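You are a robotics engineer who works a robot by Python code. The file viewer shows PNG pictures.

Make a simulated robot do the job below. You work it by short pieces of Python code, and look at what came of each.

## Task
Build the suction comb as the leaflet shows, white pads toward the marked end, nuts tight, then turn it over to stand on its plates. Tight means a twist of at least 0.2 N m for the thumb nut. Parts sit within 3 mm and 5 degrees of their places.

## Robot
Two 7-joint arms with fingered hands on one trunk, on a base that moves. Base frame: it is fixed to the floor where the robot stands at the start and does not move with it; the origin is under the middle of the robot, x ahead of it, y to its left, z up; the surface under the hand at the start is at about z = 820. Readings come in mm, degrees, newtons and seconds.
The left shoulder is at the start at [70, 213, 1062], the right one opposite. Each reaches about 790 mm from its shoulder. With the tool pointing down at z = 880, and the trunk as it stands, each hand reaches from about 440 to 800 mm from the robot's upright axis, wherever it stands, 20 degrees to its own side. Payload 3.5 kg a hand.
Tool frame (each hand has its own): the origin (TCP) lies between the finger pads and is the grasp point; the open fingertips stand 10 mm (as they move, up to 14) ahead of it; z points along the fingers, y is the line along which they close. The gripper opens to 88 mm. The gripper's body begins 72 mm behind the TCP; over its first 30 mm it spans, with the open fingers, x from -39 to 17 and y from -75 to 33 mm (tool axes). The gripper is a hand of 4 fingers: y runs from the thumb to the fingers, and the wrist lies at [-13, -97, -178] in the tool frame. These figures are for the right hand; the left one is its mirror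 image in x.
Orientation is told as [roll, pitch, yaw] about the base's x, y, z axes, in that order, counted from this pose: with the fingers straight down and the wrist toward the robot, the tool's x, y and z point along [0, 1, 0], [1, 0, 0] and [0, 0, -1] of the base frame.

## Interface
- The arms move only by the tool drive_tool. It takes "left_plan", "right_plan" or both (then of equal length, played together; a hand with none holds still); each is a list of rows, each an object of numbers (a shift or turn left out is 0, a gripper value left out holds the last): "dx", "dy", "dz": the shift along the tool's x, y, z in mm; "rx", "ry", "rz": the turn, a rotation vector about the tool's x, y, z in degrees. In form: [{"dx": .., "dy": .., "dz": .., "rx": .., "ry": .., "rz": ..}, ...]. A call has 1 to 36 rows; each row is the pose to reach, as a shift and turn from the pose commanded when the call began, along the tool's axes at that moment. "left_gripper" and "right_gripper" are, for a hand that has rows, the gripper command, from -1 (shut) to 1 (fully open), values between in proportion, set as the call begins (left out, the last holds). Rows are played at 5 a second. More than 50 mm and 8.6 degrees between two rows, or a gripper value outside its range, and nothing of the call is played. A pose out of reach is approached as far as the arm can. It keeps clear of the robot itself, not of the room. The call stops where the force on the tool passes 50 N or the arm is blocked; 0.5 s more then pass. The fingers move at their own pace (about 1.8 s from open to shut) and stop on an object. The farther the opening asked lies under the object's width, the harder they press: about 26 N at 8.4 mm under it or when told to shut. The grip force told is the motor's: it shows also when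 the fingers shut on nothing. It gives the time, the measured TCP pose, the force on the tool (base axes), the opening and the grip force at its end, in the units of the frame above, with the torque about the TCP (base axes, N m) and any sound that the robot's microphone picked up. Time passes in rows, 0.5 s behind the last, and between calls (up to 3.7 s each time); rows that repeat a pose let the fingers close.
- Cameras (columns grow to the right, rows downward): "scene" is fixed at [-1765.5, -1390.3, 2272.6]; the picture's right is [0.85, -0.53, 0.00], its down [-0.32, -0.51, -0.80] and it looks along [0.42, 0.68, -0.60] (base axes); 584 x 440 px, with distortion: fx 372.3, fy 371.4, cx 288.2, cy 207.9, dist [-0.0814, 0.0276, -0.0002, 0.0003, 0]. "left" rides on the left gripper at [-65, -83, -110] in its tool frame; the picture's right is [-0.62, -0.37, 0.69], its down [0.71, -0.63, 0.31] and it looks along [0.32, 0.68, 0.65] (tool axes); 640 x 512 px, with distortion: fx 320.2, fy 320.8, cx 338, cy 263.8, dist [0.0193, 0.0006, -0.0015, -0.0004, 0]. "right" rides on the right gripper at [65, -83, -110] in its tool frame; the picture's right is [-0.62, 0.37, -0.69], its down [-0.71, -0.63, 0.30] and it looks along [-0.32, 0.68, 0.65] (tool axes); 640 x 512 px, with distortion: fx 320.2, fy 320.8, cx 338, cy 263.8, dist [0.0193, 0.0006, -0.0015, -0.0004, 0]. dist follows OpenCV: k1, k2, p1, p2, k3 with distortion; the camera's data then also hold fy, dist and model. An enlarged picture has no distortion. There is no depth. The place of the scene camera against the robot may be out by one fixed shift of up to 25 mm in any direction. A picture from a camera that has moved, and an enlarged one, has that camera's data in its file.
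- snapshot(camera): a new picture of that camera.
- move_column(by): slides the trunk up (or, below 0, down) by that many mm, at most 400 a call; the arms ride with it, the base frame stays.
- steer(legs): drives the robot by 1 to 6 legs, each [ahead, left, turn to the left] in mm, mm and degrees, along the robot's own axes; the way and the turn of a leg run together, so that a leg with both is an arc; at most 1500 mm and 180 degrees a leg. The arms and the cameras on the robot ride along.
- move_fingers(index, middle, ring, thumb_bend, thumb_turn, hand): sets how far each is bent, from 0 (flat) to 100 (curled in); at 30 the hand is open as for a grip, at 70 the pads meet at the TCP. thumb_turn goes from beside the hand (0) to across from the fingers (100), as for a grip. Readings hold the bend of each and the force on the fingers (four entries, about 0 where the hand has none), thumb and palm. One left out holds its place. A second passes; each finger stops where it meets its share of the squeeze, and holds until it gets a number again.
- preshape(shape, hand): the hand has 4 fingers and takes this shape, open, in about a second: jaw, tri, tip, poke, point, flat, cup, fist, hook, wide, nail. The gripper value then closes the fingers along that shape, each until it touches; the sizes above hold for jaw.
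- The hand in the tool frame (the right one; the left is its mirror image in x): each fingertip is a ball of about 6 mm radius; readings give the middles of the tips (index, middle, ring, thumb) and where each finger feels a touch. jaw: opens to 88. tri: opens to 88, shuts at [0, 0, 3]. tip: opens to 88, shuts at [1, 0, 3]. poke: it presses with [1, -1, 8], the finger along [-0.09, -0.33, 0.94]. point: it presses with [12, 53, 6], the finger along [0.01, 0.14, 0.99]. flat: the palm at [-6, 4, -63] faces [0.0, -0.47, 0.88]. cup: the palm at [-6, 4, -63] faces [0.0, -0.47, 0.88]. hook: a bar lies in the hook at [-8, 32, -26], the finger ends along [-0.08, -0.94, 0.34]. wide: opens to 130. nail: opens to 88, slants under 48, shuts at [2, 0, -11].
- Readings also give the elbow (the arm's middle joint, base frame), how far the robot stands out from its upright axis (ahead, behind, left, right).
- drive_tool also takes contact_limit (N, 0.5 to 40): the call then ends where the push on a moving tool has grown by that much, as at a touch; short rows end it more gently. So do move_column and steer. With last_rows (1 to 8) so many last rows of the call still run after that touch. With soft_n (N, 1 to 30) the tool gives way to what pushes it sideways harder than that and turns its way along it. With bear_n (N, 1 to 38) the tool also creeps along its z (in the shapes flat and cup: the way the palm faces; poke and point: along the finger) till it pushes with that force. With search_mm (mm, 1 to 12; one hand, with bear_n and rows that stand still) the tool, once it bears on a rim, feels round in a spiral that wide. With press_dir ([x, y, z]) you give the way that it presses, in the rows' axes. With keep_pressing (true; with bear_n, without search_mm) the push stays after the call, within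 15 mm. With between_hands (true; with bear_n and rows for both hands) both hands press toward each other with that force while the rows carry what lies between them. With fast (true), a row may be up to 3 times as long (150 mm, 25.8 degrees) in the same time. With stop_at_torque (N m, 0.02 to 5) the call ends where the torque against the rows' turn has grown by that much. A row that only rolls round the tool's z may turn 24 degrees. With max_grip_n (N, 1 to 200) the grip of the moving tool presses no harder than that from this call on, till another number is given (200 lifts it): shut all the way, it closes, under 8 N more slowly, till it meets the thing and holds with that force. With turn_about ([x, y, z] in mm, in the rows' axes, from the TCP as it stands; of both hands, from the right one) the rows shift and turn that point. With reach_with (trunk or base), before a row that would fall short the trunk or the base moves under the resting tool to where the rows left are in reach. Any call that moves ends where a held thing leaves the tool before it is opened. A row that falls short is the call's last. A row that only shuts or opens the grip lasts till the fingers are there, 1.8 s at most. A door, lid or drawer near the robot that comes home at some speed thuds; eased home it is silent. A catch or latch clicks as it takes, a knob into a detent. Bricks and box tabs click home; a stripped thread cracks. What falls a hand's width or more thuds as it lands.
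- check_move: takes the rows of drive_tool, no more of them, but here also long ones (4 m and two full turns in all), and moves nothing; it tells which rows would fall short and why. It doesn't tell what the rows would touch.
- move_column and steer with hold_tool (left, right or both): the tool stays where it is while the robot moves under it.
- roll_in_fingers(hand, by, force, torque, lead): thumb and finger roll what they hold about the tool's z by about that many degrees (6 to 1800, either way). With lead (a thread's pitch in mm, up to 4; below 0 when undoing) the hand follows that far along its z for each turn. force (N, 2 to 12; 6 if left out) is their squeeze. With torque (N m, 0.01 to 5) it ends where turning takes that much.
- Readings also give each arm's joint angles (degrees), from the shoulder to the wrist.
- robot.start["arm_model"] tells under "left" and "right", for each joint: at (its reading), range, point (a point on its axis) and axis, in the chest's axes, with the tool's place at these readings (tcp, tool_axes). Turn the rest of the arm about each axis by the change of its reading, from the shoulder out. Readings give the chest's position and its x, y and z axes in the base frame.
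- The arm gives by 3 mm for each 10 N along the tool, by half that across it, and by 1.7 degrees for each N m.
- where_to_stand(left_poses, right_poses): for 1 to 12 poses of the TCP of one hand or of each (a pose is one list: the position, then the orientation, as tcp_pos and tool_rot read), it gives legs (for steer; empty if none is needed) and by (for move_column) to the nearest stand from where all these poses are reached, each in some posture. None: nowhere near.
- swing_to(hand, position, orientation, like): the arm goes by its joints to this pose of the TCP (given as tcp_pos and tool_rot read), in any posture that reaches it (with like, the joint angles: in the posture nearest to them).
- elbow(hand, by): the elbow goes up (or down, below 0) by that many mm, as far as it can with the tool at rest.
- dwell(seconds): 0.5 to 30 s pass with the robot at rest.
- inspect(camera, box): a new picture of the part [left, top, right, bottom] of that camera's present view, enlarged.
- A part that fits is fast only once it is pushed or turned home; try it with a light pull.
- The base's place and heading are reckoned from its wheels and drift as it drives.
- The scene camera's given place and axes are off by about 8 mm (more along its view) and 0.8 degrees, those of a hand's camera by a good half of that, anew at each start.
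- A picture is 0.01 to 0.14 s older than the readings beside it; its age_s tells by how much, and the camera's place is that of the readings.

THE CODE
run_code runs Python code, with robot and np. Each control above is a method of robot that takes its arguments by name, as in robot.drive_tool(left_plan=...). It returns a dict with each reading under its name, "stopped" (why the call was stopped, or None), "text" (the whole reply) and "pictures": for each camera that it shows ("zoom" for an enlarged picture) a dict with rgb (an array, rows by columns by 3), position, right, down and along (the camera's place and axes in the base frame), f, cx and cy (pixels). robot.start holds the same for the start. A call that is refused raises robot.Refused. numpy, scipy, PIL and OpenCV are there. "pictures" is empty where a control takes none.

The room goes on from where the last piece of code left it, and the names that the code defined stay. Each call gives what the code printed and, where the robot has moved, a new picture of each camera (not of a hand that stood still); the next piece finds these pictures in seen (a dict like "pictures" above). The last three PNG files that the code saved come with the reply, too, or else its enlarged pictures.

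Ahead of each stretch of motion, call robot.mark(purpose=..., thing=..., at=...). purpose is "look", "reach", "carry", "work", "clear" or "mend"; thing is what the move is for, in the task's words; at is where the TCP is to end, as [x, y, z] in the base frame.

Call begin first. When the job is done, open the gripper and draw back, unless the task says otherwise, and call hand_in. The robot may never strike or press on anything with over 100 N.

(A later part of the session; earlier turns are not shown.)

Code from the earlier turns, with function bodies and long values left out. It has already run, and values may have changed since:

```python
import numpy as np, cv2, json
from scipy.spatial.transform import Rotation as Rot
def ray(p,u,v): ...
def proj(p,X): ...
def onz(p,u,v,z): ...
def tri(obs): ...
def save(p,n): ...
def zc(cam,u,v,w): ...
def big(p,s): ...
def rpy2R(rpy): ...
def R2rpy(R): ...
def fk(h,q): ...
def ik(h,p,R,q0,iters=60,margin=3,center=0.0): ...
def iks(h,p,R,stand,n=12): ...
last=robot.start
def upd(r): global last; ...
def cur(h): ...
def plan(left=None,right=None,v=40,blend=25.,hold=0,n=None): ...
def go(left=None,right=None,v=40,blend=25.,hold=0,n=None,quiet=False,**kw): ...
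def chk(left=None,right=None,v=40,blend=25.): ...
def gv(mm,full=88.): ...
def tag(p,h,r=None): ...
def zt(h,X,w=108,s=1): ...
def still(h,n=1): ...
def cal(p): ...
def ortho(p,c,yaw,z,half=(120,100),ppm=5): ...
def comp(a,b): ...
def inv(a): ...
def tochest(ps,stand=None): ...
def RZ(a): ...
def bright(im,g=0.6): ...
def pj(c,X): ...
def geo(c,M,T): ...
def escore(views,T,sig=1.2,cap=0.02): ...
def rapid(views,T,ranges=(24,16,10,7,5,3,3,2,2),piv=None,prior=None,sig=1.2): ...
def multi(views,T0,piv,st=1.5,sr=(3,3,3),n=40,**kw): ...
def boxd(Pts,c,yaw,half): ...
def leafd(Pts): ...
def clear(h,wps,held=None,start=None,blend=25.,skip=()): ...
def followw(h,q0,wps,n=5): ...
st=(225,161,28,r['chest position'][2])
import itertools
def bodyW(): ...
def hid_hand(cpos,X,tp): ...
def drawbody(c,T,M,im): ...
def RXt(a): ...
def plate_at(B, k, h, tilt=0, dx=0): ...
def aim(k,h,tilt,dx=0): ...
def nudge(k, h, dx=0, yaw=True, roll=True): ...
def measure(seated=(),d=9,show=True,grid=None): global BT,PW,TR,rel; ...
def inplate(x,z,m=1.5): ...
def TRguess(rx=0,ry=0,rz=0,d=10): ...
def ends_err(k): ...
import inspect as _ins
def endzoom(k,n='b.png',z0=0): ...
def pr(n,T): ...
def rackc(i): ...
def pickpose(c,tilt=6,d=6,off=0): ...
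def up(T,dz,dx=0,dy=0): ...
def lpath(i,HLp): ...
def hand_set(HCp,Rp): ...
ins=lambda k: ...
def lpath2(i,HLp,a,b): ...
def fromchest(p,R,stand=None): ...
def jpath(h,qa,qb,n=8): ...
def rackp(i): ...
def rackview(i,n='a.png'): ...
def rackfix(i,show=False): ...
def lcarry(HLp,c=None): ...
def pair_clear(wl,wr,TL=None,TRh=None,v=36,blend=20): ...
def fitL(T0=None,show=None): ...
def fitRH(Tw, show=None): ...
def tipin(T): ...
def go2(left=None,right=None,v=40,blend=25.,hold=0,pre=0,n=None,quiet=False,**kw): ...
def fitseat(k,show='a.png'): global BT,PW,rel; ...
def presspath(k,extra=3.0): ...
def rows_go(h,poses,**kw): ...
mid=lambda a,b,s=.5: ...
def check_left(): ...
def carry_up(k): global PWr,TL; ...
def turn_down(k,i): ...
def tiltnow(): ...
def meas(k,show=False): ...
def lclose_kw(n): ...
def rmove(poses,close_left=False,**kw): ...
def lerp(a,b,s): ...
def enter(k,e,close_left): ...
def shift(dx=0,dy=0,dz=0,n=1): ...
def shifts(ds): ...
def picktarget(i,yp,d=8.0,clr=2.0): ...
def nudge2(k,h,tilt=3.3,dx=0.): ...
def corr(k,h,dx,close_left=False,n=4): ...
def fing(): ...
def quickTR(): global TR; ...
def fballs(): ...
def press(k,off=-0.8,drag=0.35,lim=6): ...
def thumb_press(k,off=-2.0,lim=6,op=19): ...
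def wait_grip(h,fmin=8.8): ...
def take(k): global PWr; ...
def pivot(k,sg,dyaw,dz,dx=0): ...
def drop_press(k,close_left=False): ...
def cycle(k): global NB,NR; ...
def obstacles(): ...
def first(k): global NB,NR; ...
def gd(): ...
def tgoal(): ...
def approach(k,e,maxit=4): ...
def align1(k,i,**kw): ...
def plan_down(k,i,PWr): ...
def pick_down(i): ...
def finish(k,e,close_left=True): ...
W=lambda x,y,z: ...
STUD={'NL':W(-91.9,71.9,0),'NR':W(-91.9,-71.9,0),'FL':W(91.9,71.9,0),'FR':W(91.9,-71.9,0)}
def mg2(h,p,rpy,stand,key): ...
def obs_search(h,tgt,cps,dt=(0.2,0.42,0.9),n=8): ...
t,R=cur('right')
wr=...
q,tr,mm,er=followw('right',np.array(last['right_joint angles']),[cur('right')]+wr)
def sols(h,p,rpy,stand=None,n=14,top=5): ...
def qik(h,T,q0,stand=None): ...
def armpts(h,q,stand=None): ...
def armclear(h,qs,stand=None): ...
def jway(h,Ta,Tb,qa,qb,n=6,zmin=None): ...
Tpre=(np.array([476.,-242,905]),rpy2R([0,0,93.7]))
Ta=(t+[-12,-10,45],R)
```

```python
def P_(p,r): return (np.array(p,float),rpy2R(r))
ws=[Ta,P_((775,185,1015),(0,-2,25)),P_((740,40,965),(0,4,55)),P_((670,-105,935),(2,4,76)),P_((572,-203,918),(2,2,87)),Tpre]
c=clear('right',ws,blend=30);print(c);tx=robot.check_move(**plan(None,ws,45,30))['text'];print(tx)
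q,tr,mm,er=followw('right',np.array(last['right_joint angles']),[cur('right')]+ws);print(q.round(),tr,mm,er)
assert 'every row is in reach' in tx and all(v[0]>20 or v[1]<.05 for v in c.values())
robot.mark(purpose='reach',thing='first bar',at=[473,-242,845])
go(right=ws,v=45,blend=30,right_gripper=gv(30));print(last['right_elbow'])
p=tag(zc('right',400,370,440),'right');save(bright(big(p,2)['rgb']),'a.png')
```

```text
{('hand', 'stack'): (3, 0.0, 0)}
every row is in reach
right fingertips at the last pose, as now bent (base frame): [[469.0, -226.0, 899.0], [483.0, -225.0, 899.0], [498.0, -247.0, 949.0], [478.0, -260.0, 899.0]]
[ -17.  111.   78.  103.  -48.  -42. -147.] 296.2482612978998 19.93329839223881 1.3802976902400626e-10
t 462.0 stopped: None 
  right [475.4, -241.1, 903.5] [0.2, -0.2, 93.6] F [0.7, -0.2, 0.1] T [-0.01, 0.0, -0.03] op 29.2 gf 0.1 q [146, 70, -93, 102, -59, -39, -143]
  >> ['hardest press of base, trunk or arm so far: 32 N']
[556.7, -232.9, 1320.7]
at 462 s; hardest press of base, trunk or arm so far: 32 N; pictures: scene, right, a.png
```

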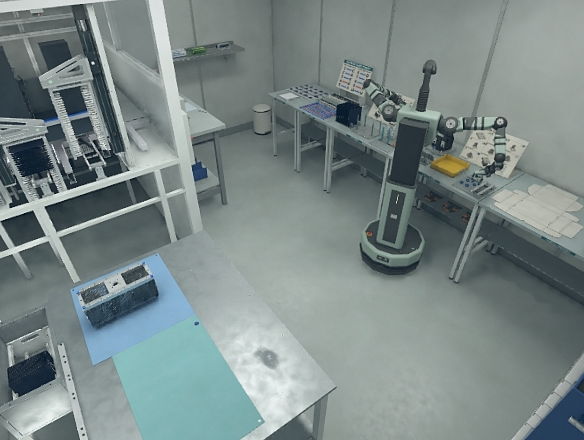

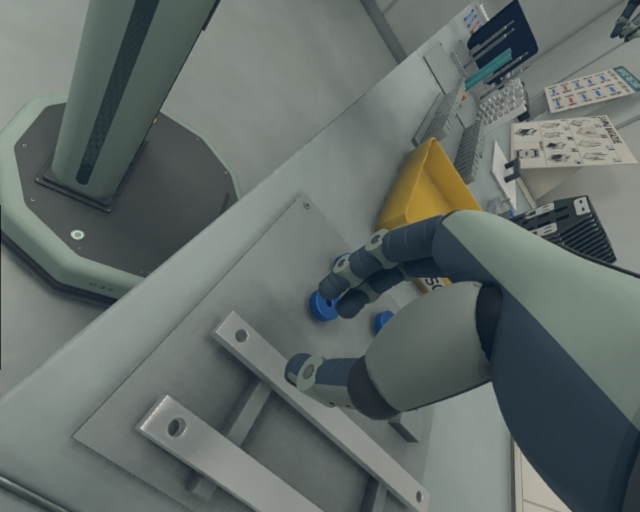

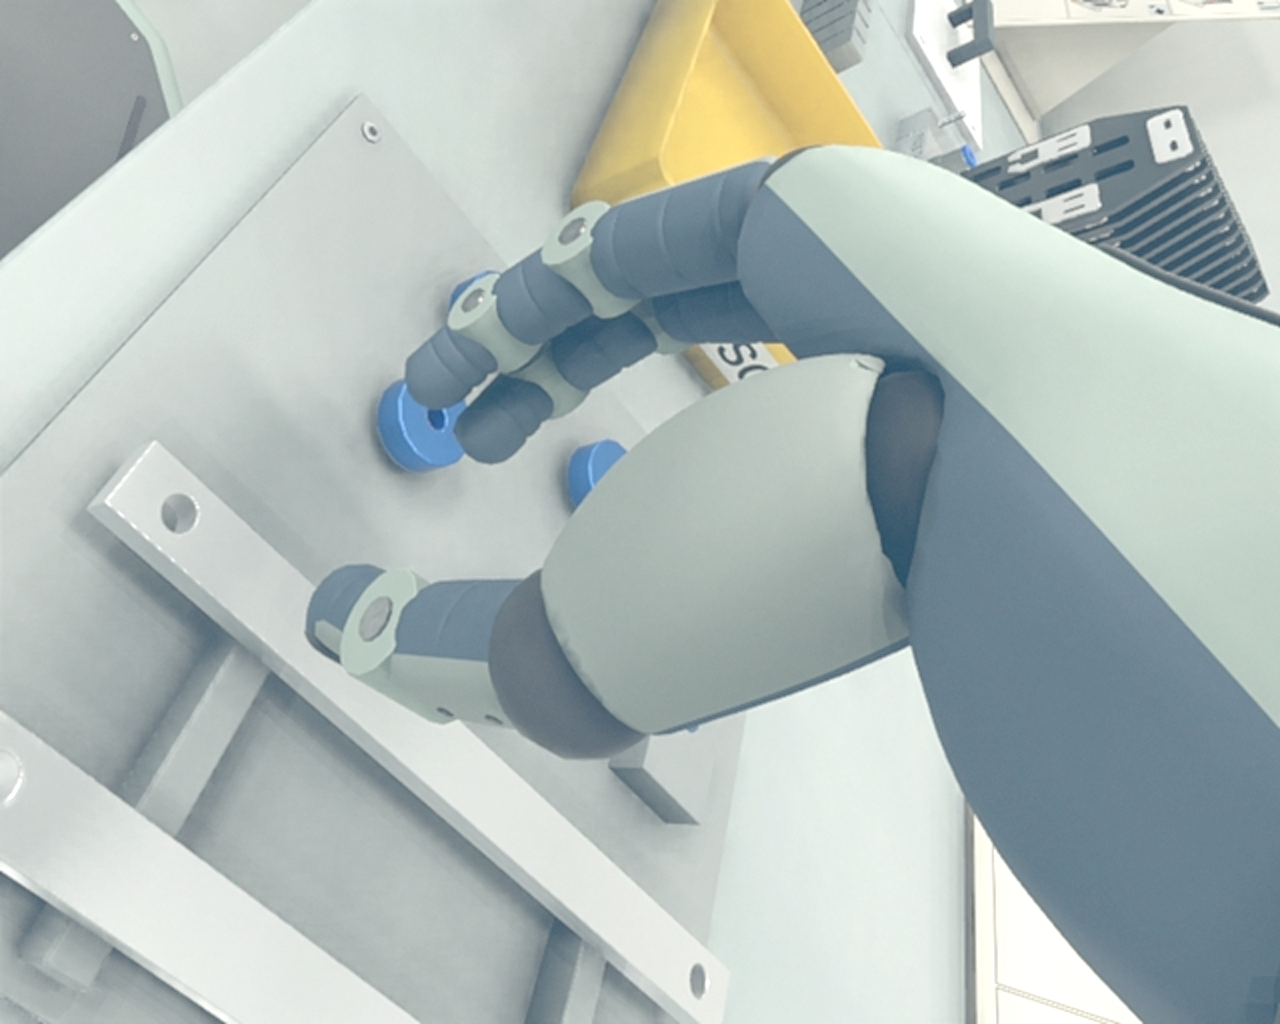

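```python
c=cal(big(p,2))
for z in(836,840,844,848):
    a=onz(c,180,513,z);b=onz(c,698,981,z);print(z,a.round(1),b.round(1),np.linalg.norm(a-b).round(1))
zs=np.arange(825,860,.1);zt_=zs[np.argmin([abs(np.linalg.norm(onz(c,180,513,z)-onz(c,698,981,z))-183.8) for z in zs])];a=onz(c,180,513,zt_);b=onz(c,698,981,zt_);yawb=np.degrees(np.arctan2(*(b-a)[1::-1]));print(zt_,a,b,yawb)
z1=tag(zc('right',215,375,170),'right');z2=tag(zc('right',405,480,107),'right')
im1=bright(ortho(cal(z1),a+[0,-25,0],yawb,zt_,half=(30,45),ppm=10));im2=bright(ortho(cal(z2),b+[0,-25,0],yawb,zt_,half=(30,45),ppm=10))
save(np.hstack([im1,im2]),'a.png');save(bright(big(z1,1.5)['rgb']),'b.png')
z3=tag(zc('right',345,300,130),'right');save(bright(big(z3,1.5)['rgb']),'c.png')
```

```text
836 [ 465.5 -239.2  836. ] [ 657.3 -229.6  836. ] 192.0
840 [ 464.3 -241.1  840. ] [ 651.8 -231.8  840. ] 187.6
844 [ 463.2 -243.1  844. ] [ 646.2 -234.   844. ] 183.3
848 [ 462.  -245.1  848. ] [ 640.7 -236.2  848. ] 178.9
843.5000000000042 [ 463.34 -242.86  843.5 ] [ 646.92 -233.71  843.5 ] 2.8554530618409277
at 462 s; hardest press of base, trunk or arm so far: 32 N; pictures: a.png, b.png, c.png
```

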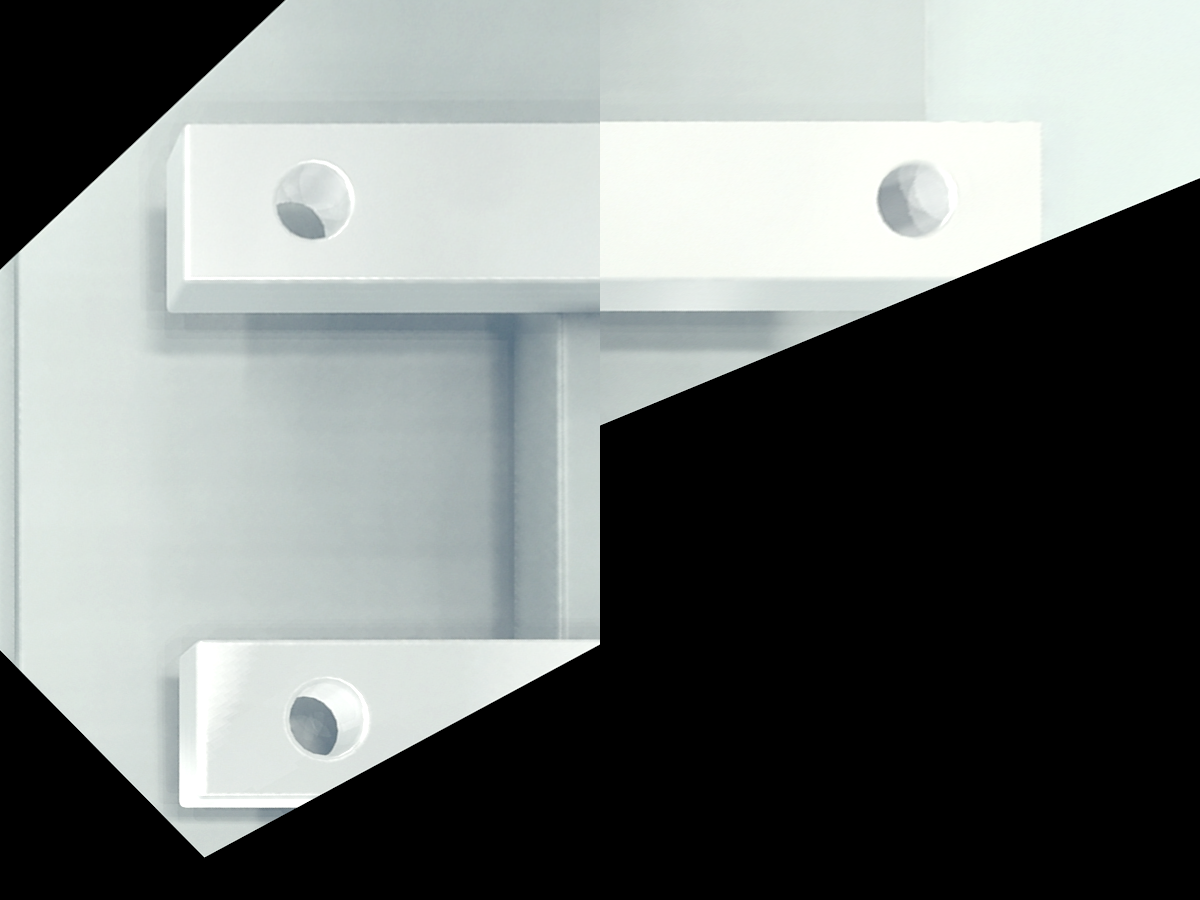

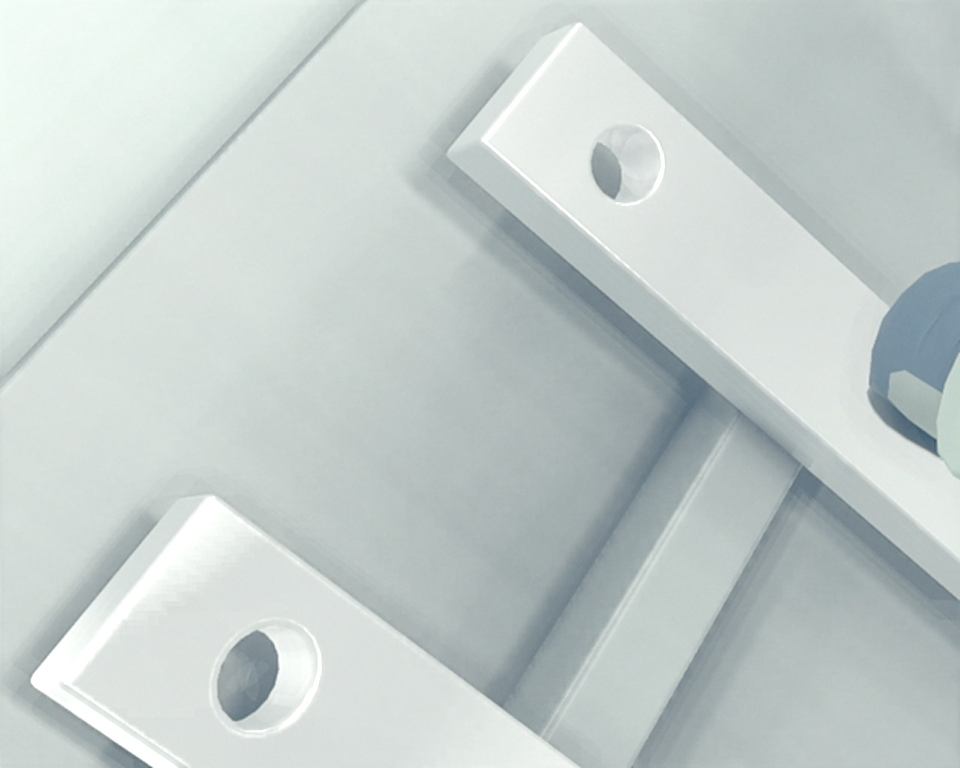

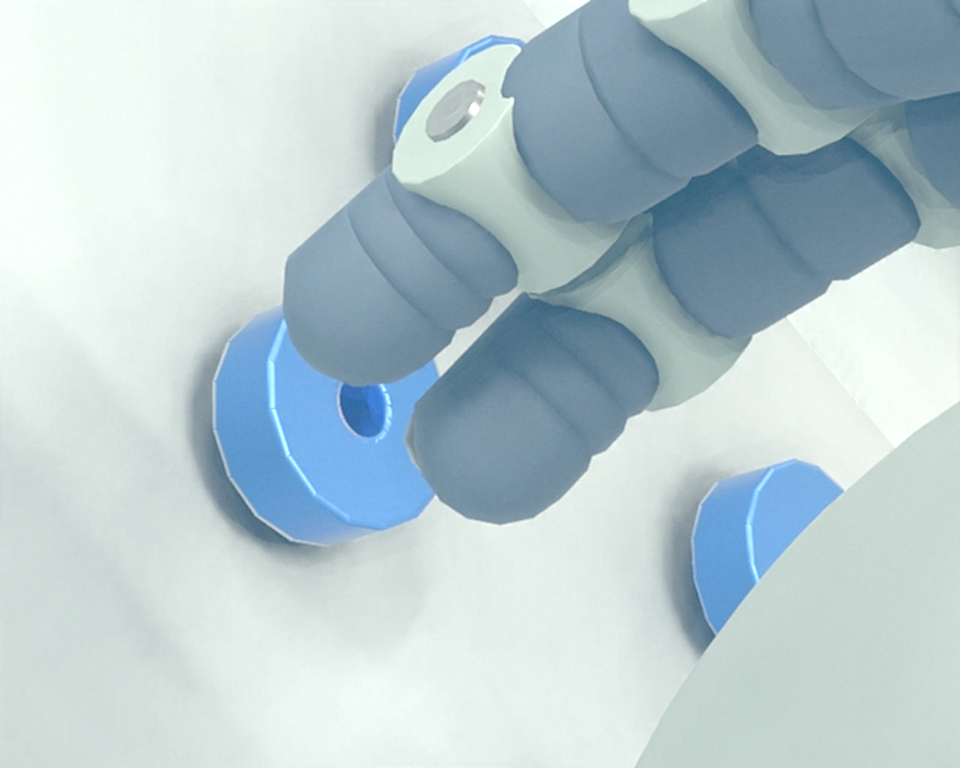

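```python
bex=np.array([np.cos(np.radians(yawb)),np.sin(np.radians(yawb)),0]);bey=np.array([-bex[1],bex[0],0])
H1=a+bex*1.4;H2=a+bex*2.7-bey*51.9;BT_=7.2
Rg=rpy2R([-4,0,90+yawb]);g=(H1+[0,0,-BT_/2]-bex*0.5-Rg@[0,0,2.8],Rg);print(g[0])
# bar model: origin at the near hole on the top face, x to the far hole
def seg(a,b,step=2.5):
    a,b=np.array(a,float),np.array(b,float);n=max(2,int(np.linalg.norm(b-a)/step));s=(np.arange(n)+.5)/n;return a+(b-a)*s[:,None],np.tile((b-a)/np.linalg.norm(b-a),(n,1))
def circ(c,r,n=20):
    s=np.arange(n)*2*np.pi/n;return np.array(c,float)+r*np.c_[np.cos(s),np.sin(s),0*s],np.c_[-np.sin(s),np.cos(s),0*s]
def cat(L): return (np.vstack([x[0] for x in L]),np.vstack([x[1] for x in L]))
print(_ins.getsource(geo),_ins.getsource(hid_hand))
go(right=[up(g,25),g],v=12,blend=8,contact_limit=4)
z=tag(big(zc('right',330,345,150),1.5),'right');c=cal(z)
im=bright(z['rgb']).copy();BW=(H1,RZ(yawb))
def barmodel(side=-1,w=7.8):
    return cat([seg((-12.6,w,0),(196.4,w,0)),seg((-12.6,-w,0),(196.4,-w,0)),seg((-12.6,side*w,-BT_),(196.4,side*w,-BT_)),seg((-12.6,-w,0),(-12.6,w,0),1.2),seg((196.4,-w,0),(196.4,w,0),1.2),circ((0,0,0),3.9),circ((183.8,0,0),3.9)])
MBAR=barmodel();save(drawbody(c,BW,MBAR,im),'a.png')
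```

```text
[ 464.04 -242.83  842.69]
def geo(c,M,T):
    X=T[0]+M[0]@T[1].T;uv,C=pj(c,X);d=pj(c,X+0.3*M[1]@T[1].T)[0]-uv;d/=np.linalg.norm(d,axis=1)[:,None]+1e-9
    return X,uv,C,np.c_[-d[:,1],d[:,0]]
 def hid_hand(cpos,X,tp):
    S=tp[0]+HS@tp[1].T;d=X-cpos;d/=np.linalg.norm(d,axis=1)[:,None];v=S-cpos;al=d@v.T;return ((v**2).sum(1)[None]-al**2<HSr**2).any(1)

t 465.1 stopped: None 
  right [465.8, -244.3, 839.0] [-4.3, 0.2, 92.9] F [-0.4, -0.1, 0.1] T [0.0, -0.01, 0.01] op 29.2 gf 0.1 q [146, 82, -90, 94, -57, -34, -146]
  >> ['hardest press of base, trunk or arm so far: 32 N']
at 465 s; hardest press of base, trunk or arm so far: 32 N; pictures: scene, right, a.png
```

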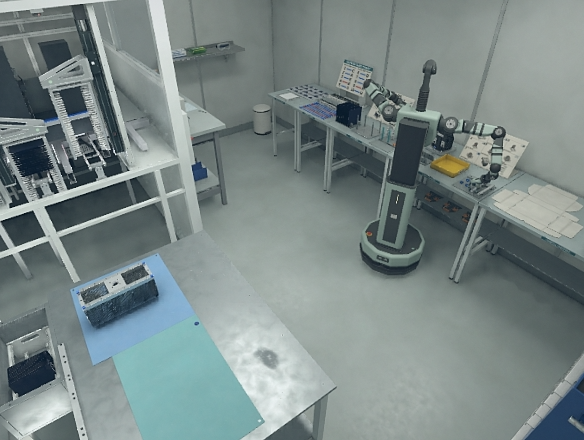

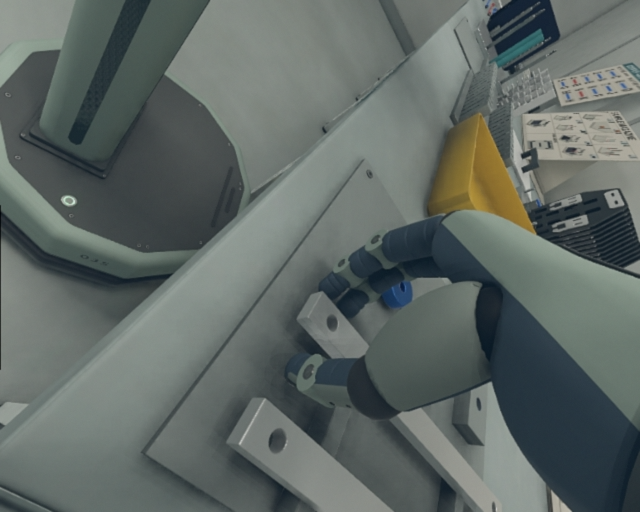

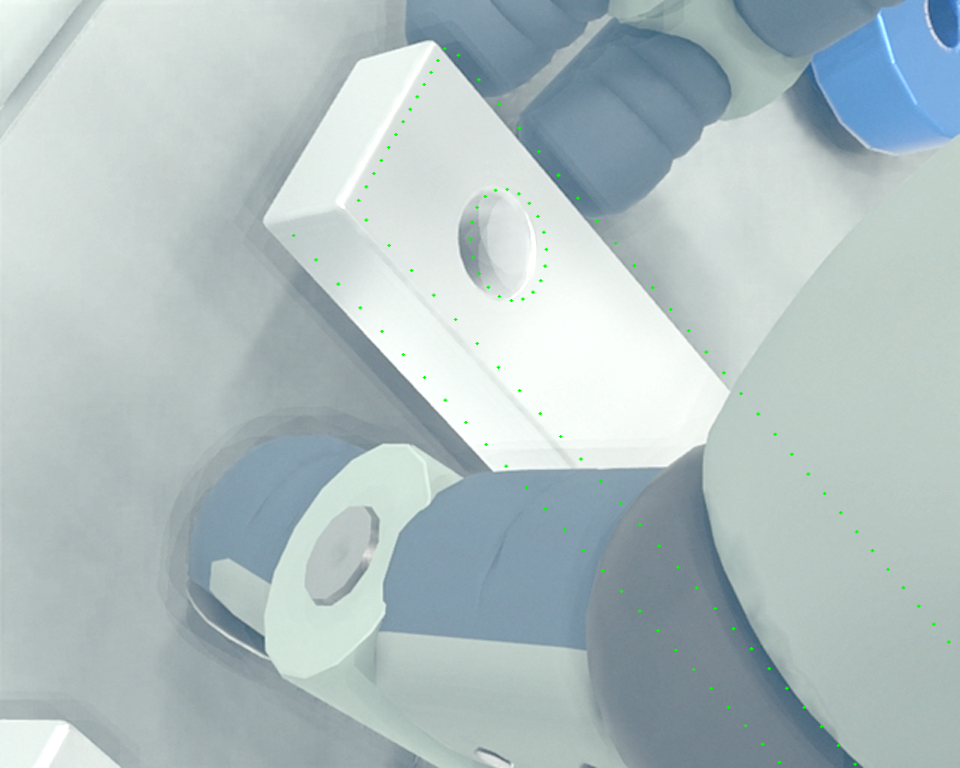

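```python
def handmask(c):
    # pixels covered by the hand: bluish/greenish dark areas are left to the model-based test
    return None
def barviews(h,Tb,side=-1,hidefn=None,ws=(130,150)):
    M=barmodel(side);X=Tb[0]+M[0]@Tb[1].T;p0=robot.snapshot(camera=h)['pictures'][h];V=[]
    for s,w in zip((0,160),ws):
        u,v=proj(p0,Tb[0]+Tb[1]@[s,0,0]);z=tag(big(zc(h,u,v,w),1.5),h);c=cal(z);c={k:v_ for k,v_ in c.items() if not k.startswith('g')}
        uv=pj(c,X)[0];hid=(uv<10).any(1)|(uv[:,0]>c['rgb'].shape[1]-10)|(uv[:,1]>c['rgb'].shape[0]-10)
        if hidefn is not None: hid|=hidefn(c,X,M[0],s)
        V.append((c,(M[0][~hid],M[1][~hid])))
    return V
def fitbar(V,Tb,n=10,show='a.png',**kw):
    T,sc=multi(V,Tb,np.zeros(3),st=0.8,sr=(1,.5,.5),n=n,ranges=(14,10,7,5,3,2,2),**kw)
    if show: save(cv2.resize(np.hstack([drawbody(c,T,M,bright(c['rgb']).copy()) for c,M in V]),None,fx=.7,fy=.7,interpolation=cv2.INTER_AREA),show)
    return T,sc
hf=lambda c,X,L,s:((L[:,0]>14) if s==0 else (L[:,0]<85))
V=barviews('right',BW,hidefn=hf);Tb,sc=fitbar(V,BW,prior=[.05,.05,.05,1e6,1e6,200]);print(Tb[0],np.degrees(np.arctan2(Tb[1][1,0],Tb[1][0,0])),sc)
Tt=comp(inv(cur('right')),Tb);print('hole centre (mid height) in tool',Tt[0]+Tt[1]@[0,0,-BT_/2],last['right_fingertips'])
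```

```text
[ 462.65 -245.61  845.62] 3.5349056703164607 [0.86, 0.86, 0.86, 0.86]
hole centre (mid height) in tool [ 3.01 -1.12 -3.26] [[7.2, 19.8, 3.4], [-7.2, 20.4, 3.4], [-21.0, -6.2, -47.1], [0.2, -22.1, 3.2]]
at 465 s; hardest press of base, trunk or arm so far: 32 N; pictures: a.png
```

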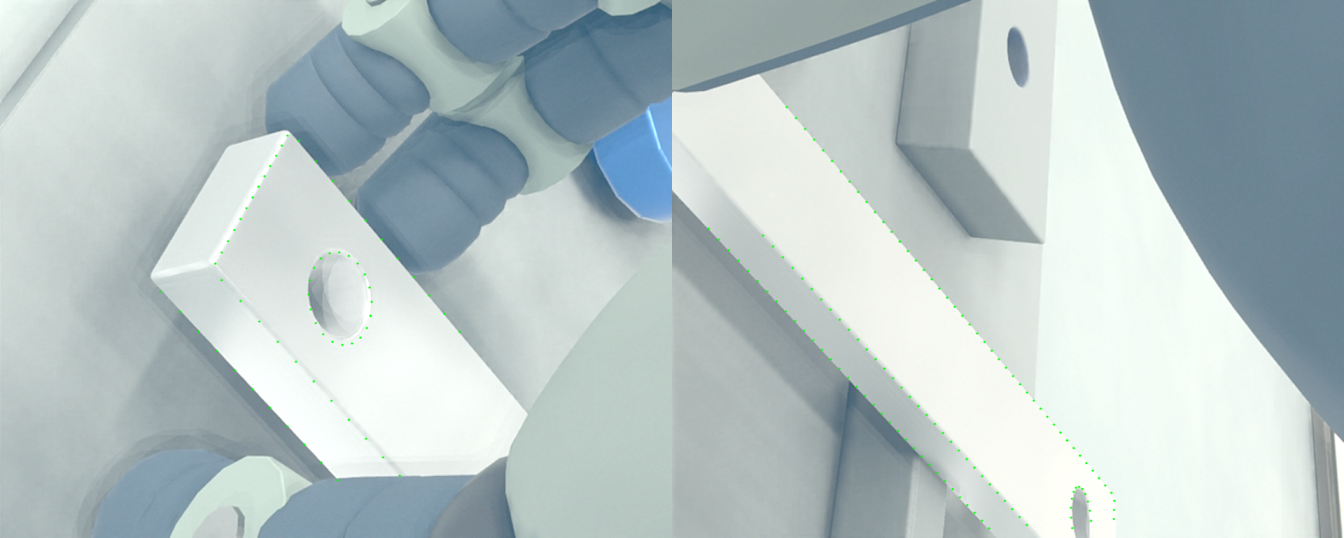

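```python
def holefit(c,X,r=3.9):
    c={k:v for k,v in c.items() if not k.startswith('g')};M=circ((0,0,0),r,40);T=(np.array(X,float),np.eye(3))
    best=[]
    for dx,dy in itertools.product((-2,0,2),repeat=2):
        T1=rapid([(c,M)],(T[0]+[dx,dy,0],T[1]),ranges=(10,7,5,3,2),piv=np.zeros(3),prior=[.05,.05,1e4,1e9,1e9,1e9]);best.append((escore([(c,M)],T1),T1[0]))
    s,Xb=max(best,key=lambda x:x[0]);return pj(c,Xb[None])[0][0],s
cA=cal(z1);cB=V[0][0]
uA,sA=holefit(cA,H1);uB,sB=holefit(cB,Tb[0]);print(uA,sA,uB,sB)
Xh,res=tri([(cA,*uA),(cB,*uB)]);print(Xh,res)
z4=tag(big(zc('right',275,440,130),1.5),'right');cC=cal(z4)
uA2,_=holefit(cA,H2);uC2,_=holefit(cC,H2);print(tri([(cA,*uA2),(cC,*uC2)]))
im=bright(ortho(cB,Xh,yawb,Xh[2],half=(22,18),ppm=20)).copy()
for g_ in range(-20,21,2): cv2.line(im,(440+g_*20,0),(440+g_*20,14 if g_%10 else 28),(255,0,0),1);cv2.line(im,(0,360+g_*20),(14 if g_%10 else 28,360+g_*20),(255,0,0),1)
save(im,'a.png');print(cB['position']-Xh)
```

```text
[417.02 107.83] 0.9840482271165157 [485.45 418.56] 0.7350043120907988
[ 463.5  -243.26  843.62] [0.402292963805309, 0.40229296380546475]
(array([ 467.55, -294.39,  843.33]), [0.21371230182857312, 0.2137123018286296])
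[-67.23 -84.51  98.3 ]
at 465 s; hardest press of base, trunk or arm so far: 32 N; pictures: a.png
```

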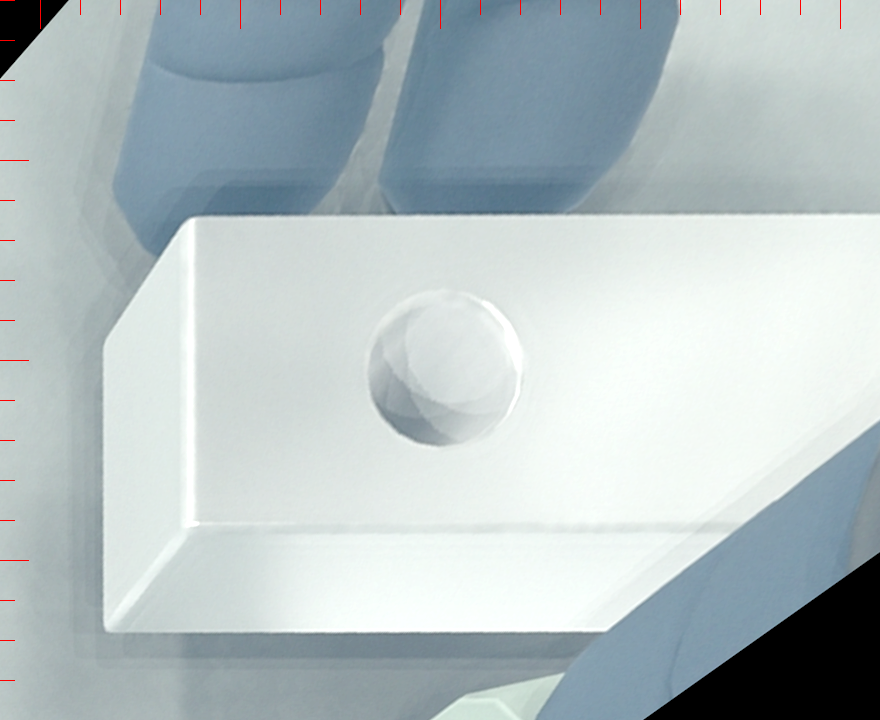

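```python
BT_=7.27;H1=np.array([463.7,-243.5,843.5]);H2=np.array([467.7,-294.6,843.4])
def bargrip(H): return (H+[0,0,-BT_/2]-bex*0.3-Rg@[0,0,3.1],Rg)
g=bargrip(H1);t,R=cur('right');print(g[0]-t)
go(right=[(g[0]+[0,0,.5],R)],n=2,right_gripper=gv(24),max_grip_n=12)
d_=g[0]-cur('right')[0];print(d_);assert abs(d_[2])<1.3
r=upd(robot.drive_tool(**still('right',1),right_gripper=-1,max_grip_n=12));wait_grip('right');fing();print(last.get('right_touch'))
save(bright(big(zc('right',330,345,150),1.5)['rgb']),'a.png')
```

```text
[-2.62  0.77  3.96]
t 465.9 stopped: None 
  right [462.3, -243.9, 844.3] [-4.3, 0.2, 92.9] F [0.2, 1.1, 0.2] T [0.0, -0.01, -0.01] op 24.2 gf 0.1 q [146, 81, -91, 95, -58, -33, -147]
  >> ['hardest press of base, trunk or arm so far: 32 N']
[ 0.88  0.37 -1.34]
Traceback (most recent call last):
  File "code189", line 5, in <module>
    d_=g[0]-cur('right')[0];print(d_);assert abs(d_[2])<1.3
                                             ^^^^^^^^^^^^^^
AssertionError
at 466 s; hardest press of base, trunk or arm so far: 32 N; pictures: scene, right
```

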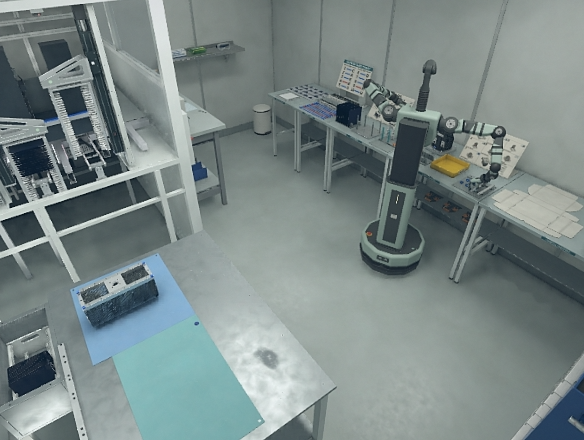

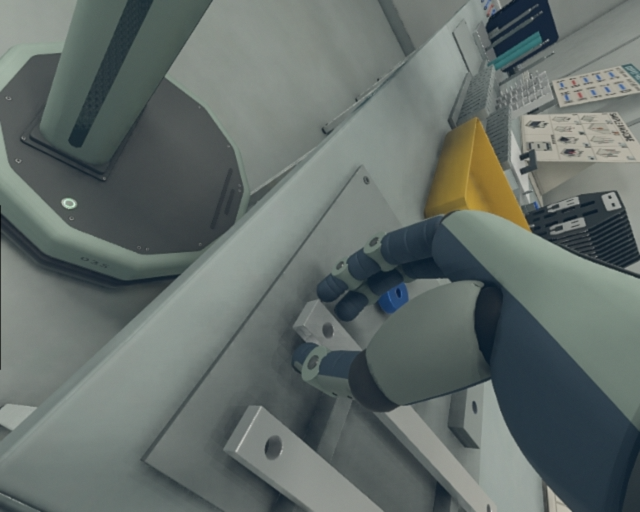

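```python
def tfix(h,pts,w=110,r=3.9):
    A=[];b_=[]
    for X in pts:
        c=cal(zt(h,X,w,1.5));u,s=holefit(c,X,r);d=ray(c,*u);M=np.eye(3)-np.outer(d,d);A.append(M);b_.append(M@(X-c['position']))
    e,res,*_=np.linalg.lstsq(np.vstack(A),np.concatenate(b_),rcond=None);return e,res
print(tfix('right',[H1,H2]))
```

```text
(array([ 0.55,  0.86, -1.05]), array([0.]))
at 466 s; hardest press of base, trunk or arm so far: 32 N; pictures: 1000_zoom.png, 1002_zoom.png
```

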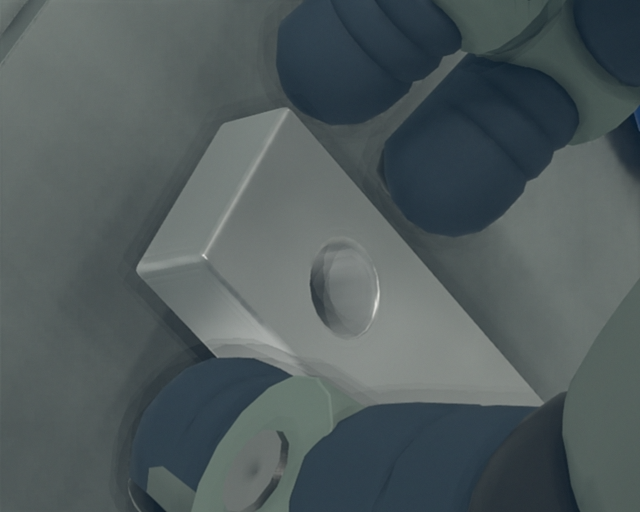

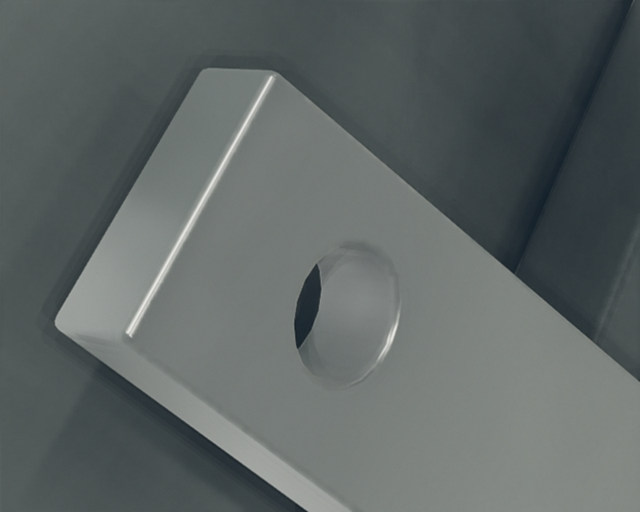

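```python
r=upd(robot.drive_tool(**still('right',1),right_gripper=-1,max_grip_n=12));wait_grip('right');fing();print(last.get('right_touch'))
robot.mark(purpose='carry',thing='first bar',at=(STUD['NR']+[0,0,12]).round().tolist())
t,R=cur('right');go(right=[(t+[0,0,34],rpy2R([-9,0,90+yawb]))],v=10);fing();print(last.get('right_touch'))
def TBguess(rx,ry,rz,dz=0):
    # bar in the right tool frame; bar x = -tool x, bar z = -tool z
    Rm=Rot.from_rotvec([rx,ry,rz],degrees=True).as_matrix()@np.diag([-1,1,-1.]);return (np.array([0,0,3+dz])+Rm@[0,0,BT_/2],Rm)
save(bright(big(zc('right',400,400,280),2)['rgb']),'a.png')
```

```text
t 467.5 11.9 12.3 [6.8, 4.5, 11.3] [[7.3, 10.9, 4.6], [-7.9, 11.2, 3.5], [-0.4, -12.0, 1.6]]
[[7.1, 8.9, 3.6], [-8.4, 8.0, 3.0], None, [0.1, -8.1, 1.9]]
t 469.0 stopped: None 
  right [461.9, -240.8, 877.9] [-8.9, -0.2, 92.9] F [0.4, -0.4, -0.1] T [0.0, 0.03, -0.01] op 11.9 gf 12.1 q [147, 79, -98, 99, -67, -32, -149]
  >> ['hardest press of base, trunk or arm so far: 32 N']
   t 469.0 11.9 12.1 [6.3, 7.4, 10.5] [[7.1, 12.0, 3.9], [-7.8, 10.8, 1.6], [-0.9, -11.2, 2.1]]
[[7.1, 8.4, 3.0], [-7.8, 9.4, 6.8], None, [-0.6, -7.2, 3.3]]
at 469 s; hardest press of base, trunk or arm so far: 32 N; pictures: scene, right, a.png
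```

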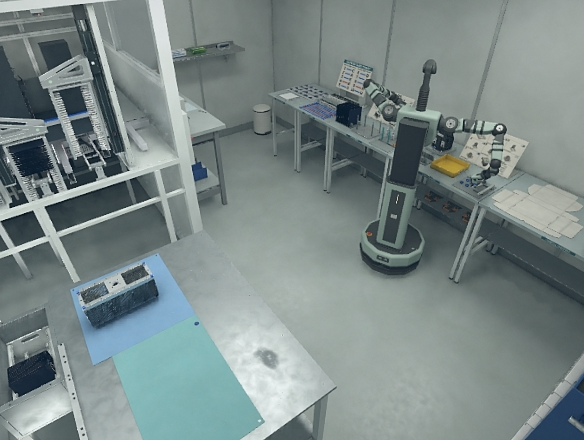

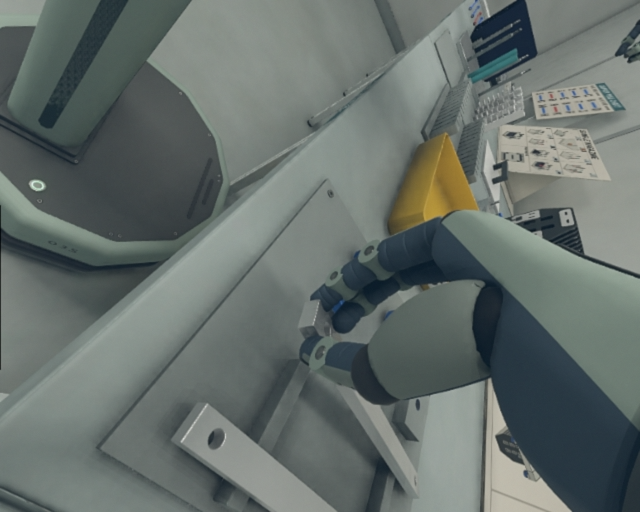

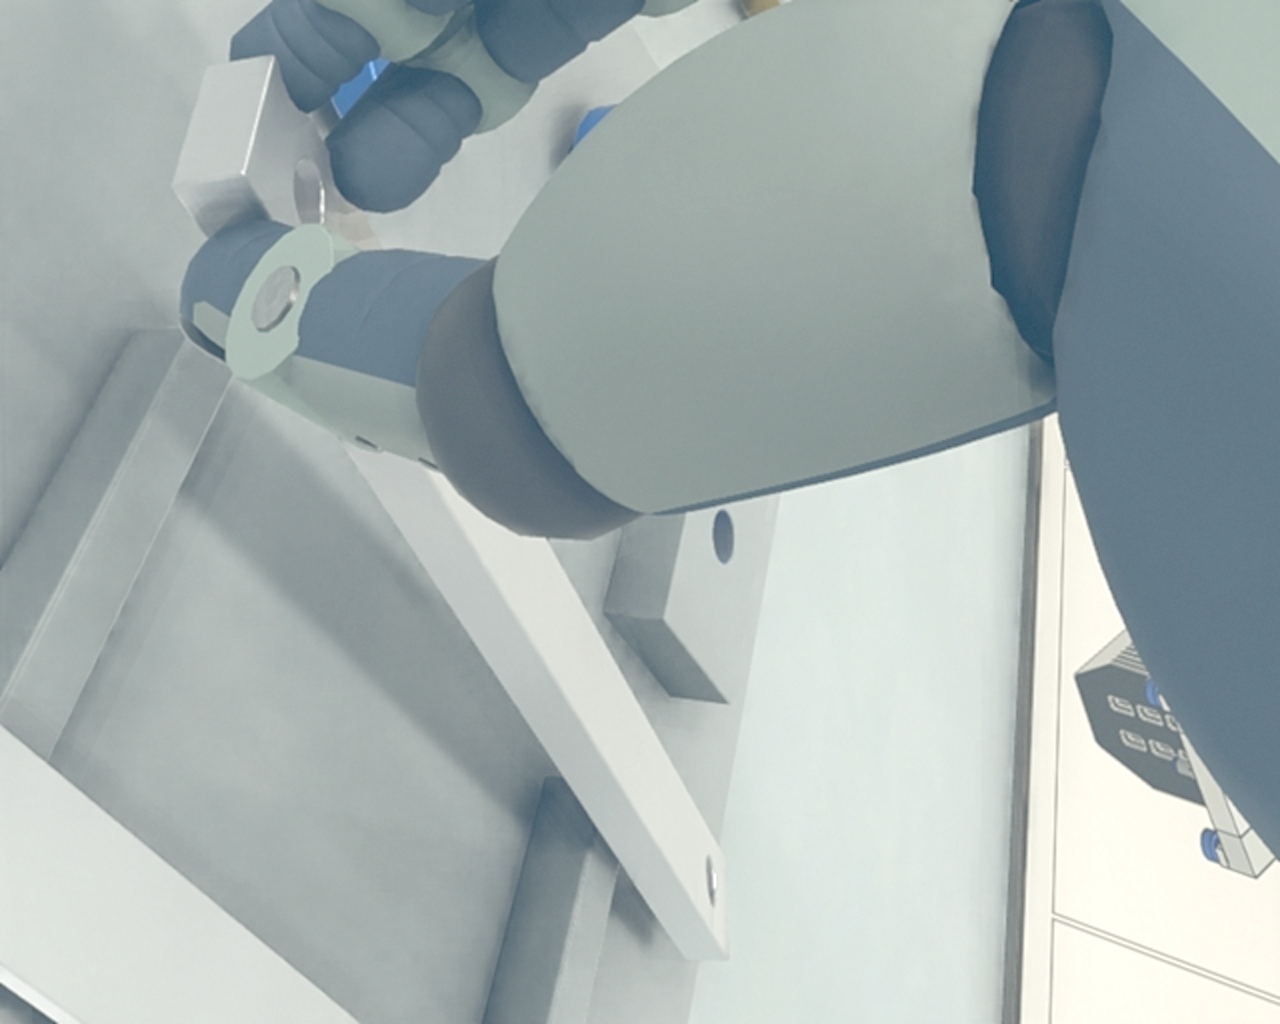

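```python
r=upd(robot.dwell(seconds=1.5));F1=np.array(r['right_wrist_force']);print(F1,r['right_torque'],[k for k in r if 'mean' in k]);print([l for l in r['text'].split('\n') if 'mean' in l]);fing()
Tg=comp(cur('right'),TBguess(0,-20,0,1));
for ry in(-20,20): print(ry,(lambda T:T[0]+T[1]@[183.8,0,0])(comp(cur('right'),TBguess(0,ry,0,1))))
```

```text
[-0.3  0.1 -0.5] [-0.02, 0.02, 0.02] ['left_mean force', 'right_mean force']
['left_mean force: [-0.16, 0.06, 0.1]', 'right_mean force: [0.32, 0.02, -0.37]']
   t 470.5 10.1 11.8 [6.8, 6.5, 10.7] [[7.1, 12.0, 3.9], [-6.8, 10.5, 2.3], [0.7, -10.7, 1.9]]
-20 [ 622.94 -234.69  967.74]
20 [ 645.   -232.92  843.95]
at 471 s; hardest press of base, trunk or arm so far: 32 N; pictures: scene
```

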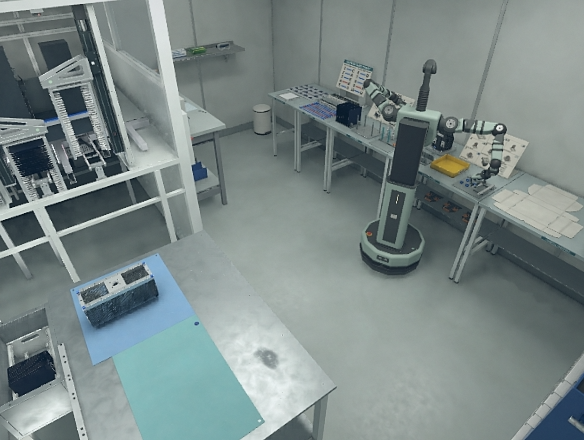

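```python
robot.mark(purpose='mend',thing='first bar',at=[463,-243,845])
t,R=cur('right');go(right=[(np.array([462.5,-242.5,t[2]-32.5]),rpy2R([-5,0,90+yawb]))],v=9,contact_limit=2.5);fing();print(last.get('right_touch'))
save(bright(big(zc('right',400,400,280),2)['rgb']),'a.png')
```

```text
t 472.6 stopped: stopped in row 6 (right hand): the force on the tool changed by as much as was asked; the commanded pose now lies on the row's line, as far along as the tool got 
  right [462.1, -243.0, 851.3] [-5.2, -0.2, 93.2] F [-0.5, -1.1, -1.1] T [-0.03, 0.01, -0.03] op 0.0 gf 4.3 q [148, 81, -93, 95, -60, -34, -147]
  >> ['hardest press of base, trunk or arm so far: 32 N']
   t 472.6 0.0 4.3 [0.1, 0.1, 0.1] [[7.1, 8.8, 2.8], [-6.8, 5.4, 3.1], [0.0, -6.3, 3.2]]
None
at 473 s; hardest press of base, trunk or arm so far: 32 N; pictures: scene, right, a.png
```

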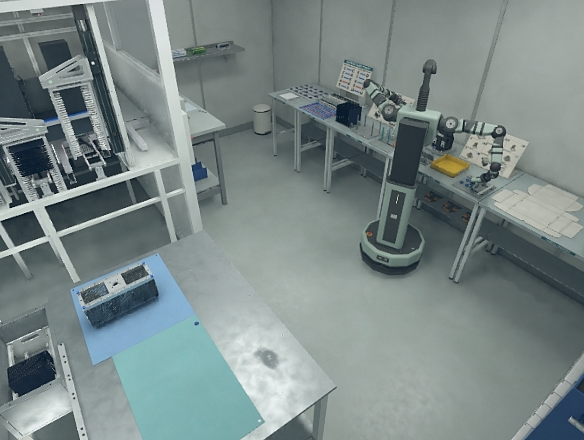

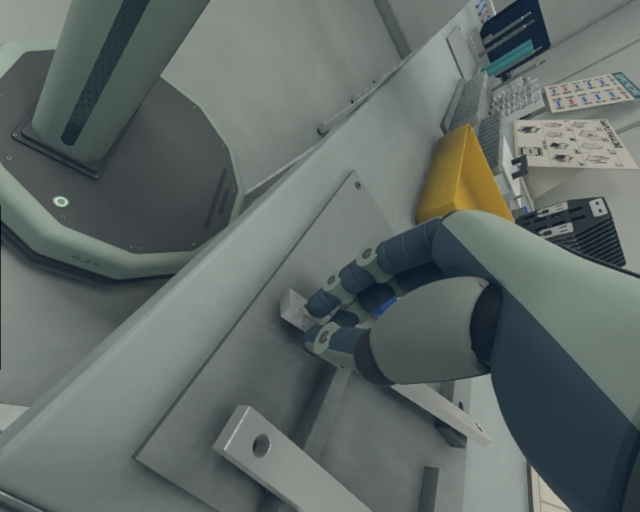

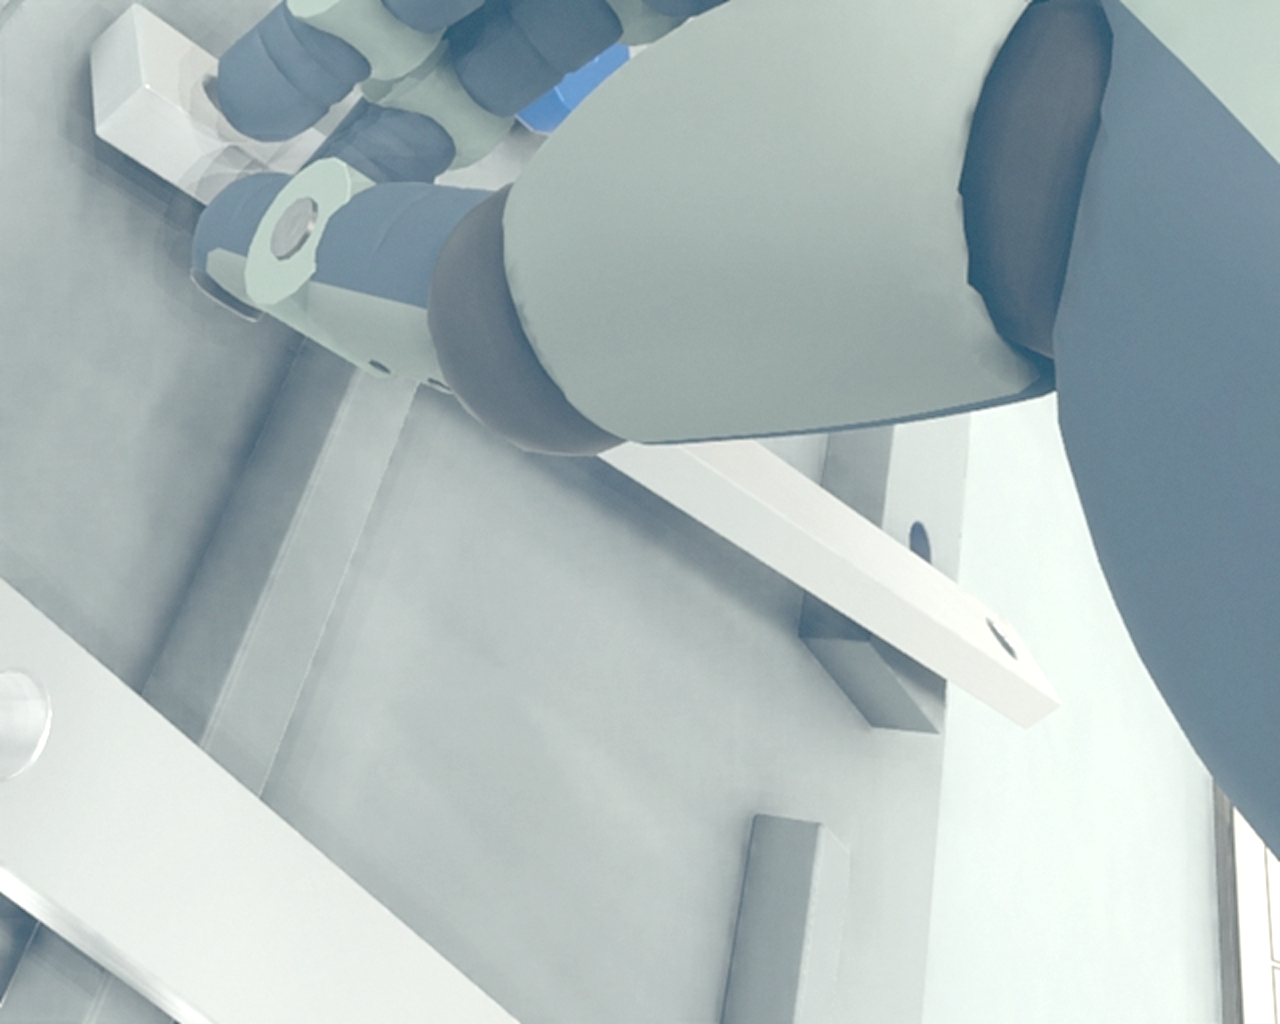

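```python
c=cal(tag(big(zc('right',400,400,280),2),'right'))
for z in(843.5,846,849): print(z,onz(c,205,95,z).round(1),onz(c,1002,637,z).round(1))
robot.mark(purpose='mend',thing='first bar',at=[520,-228,845])
t,R=cur('right');w=[(t+[0,0,18],R),P_((505,-232,900),(-4,0,100))]
tx=robot.check_move(**plan(None,w,20,12))['text'];assert 'every row is in reach' in tx,tx
go(right=w,v=20,blend=12,right_gripper=gv(32))
pA=tag(zc('right',330,370,400),'right');save(bright(big(pA,2)['rgb']),'a.png')
```

```text
843.5 [ 450.6 -239.7  843.5] [ 647.4 -174.3  843.5]
846 [ 449.2 -241.7  846. ] [ 641.6 -177.8  846. ]
849 [ 447.6 -244.1  849. ] [ 634.5 -182.1  849. ]
t 474.2 stopped: None 
  right [504.9, -232.0, 900.3] [-3.9, 0.3, 99.7] F [0.9, 0.4, -0.3] T [-0.01, -0.01, 0.02] op 29.5 gf 0.1 q [145, 68, -87, 102, -54, -39, -148]
  >> ['hardest press of base, trunk or arm so far: 32 N']
at 474 s; hardest press of base, trunk or arm so far: 32 N; pictures: scene, right, a.png
```

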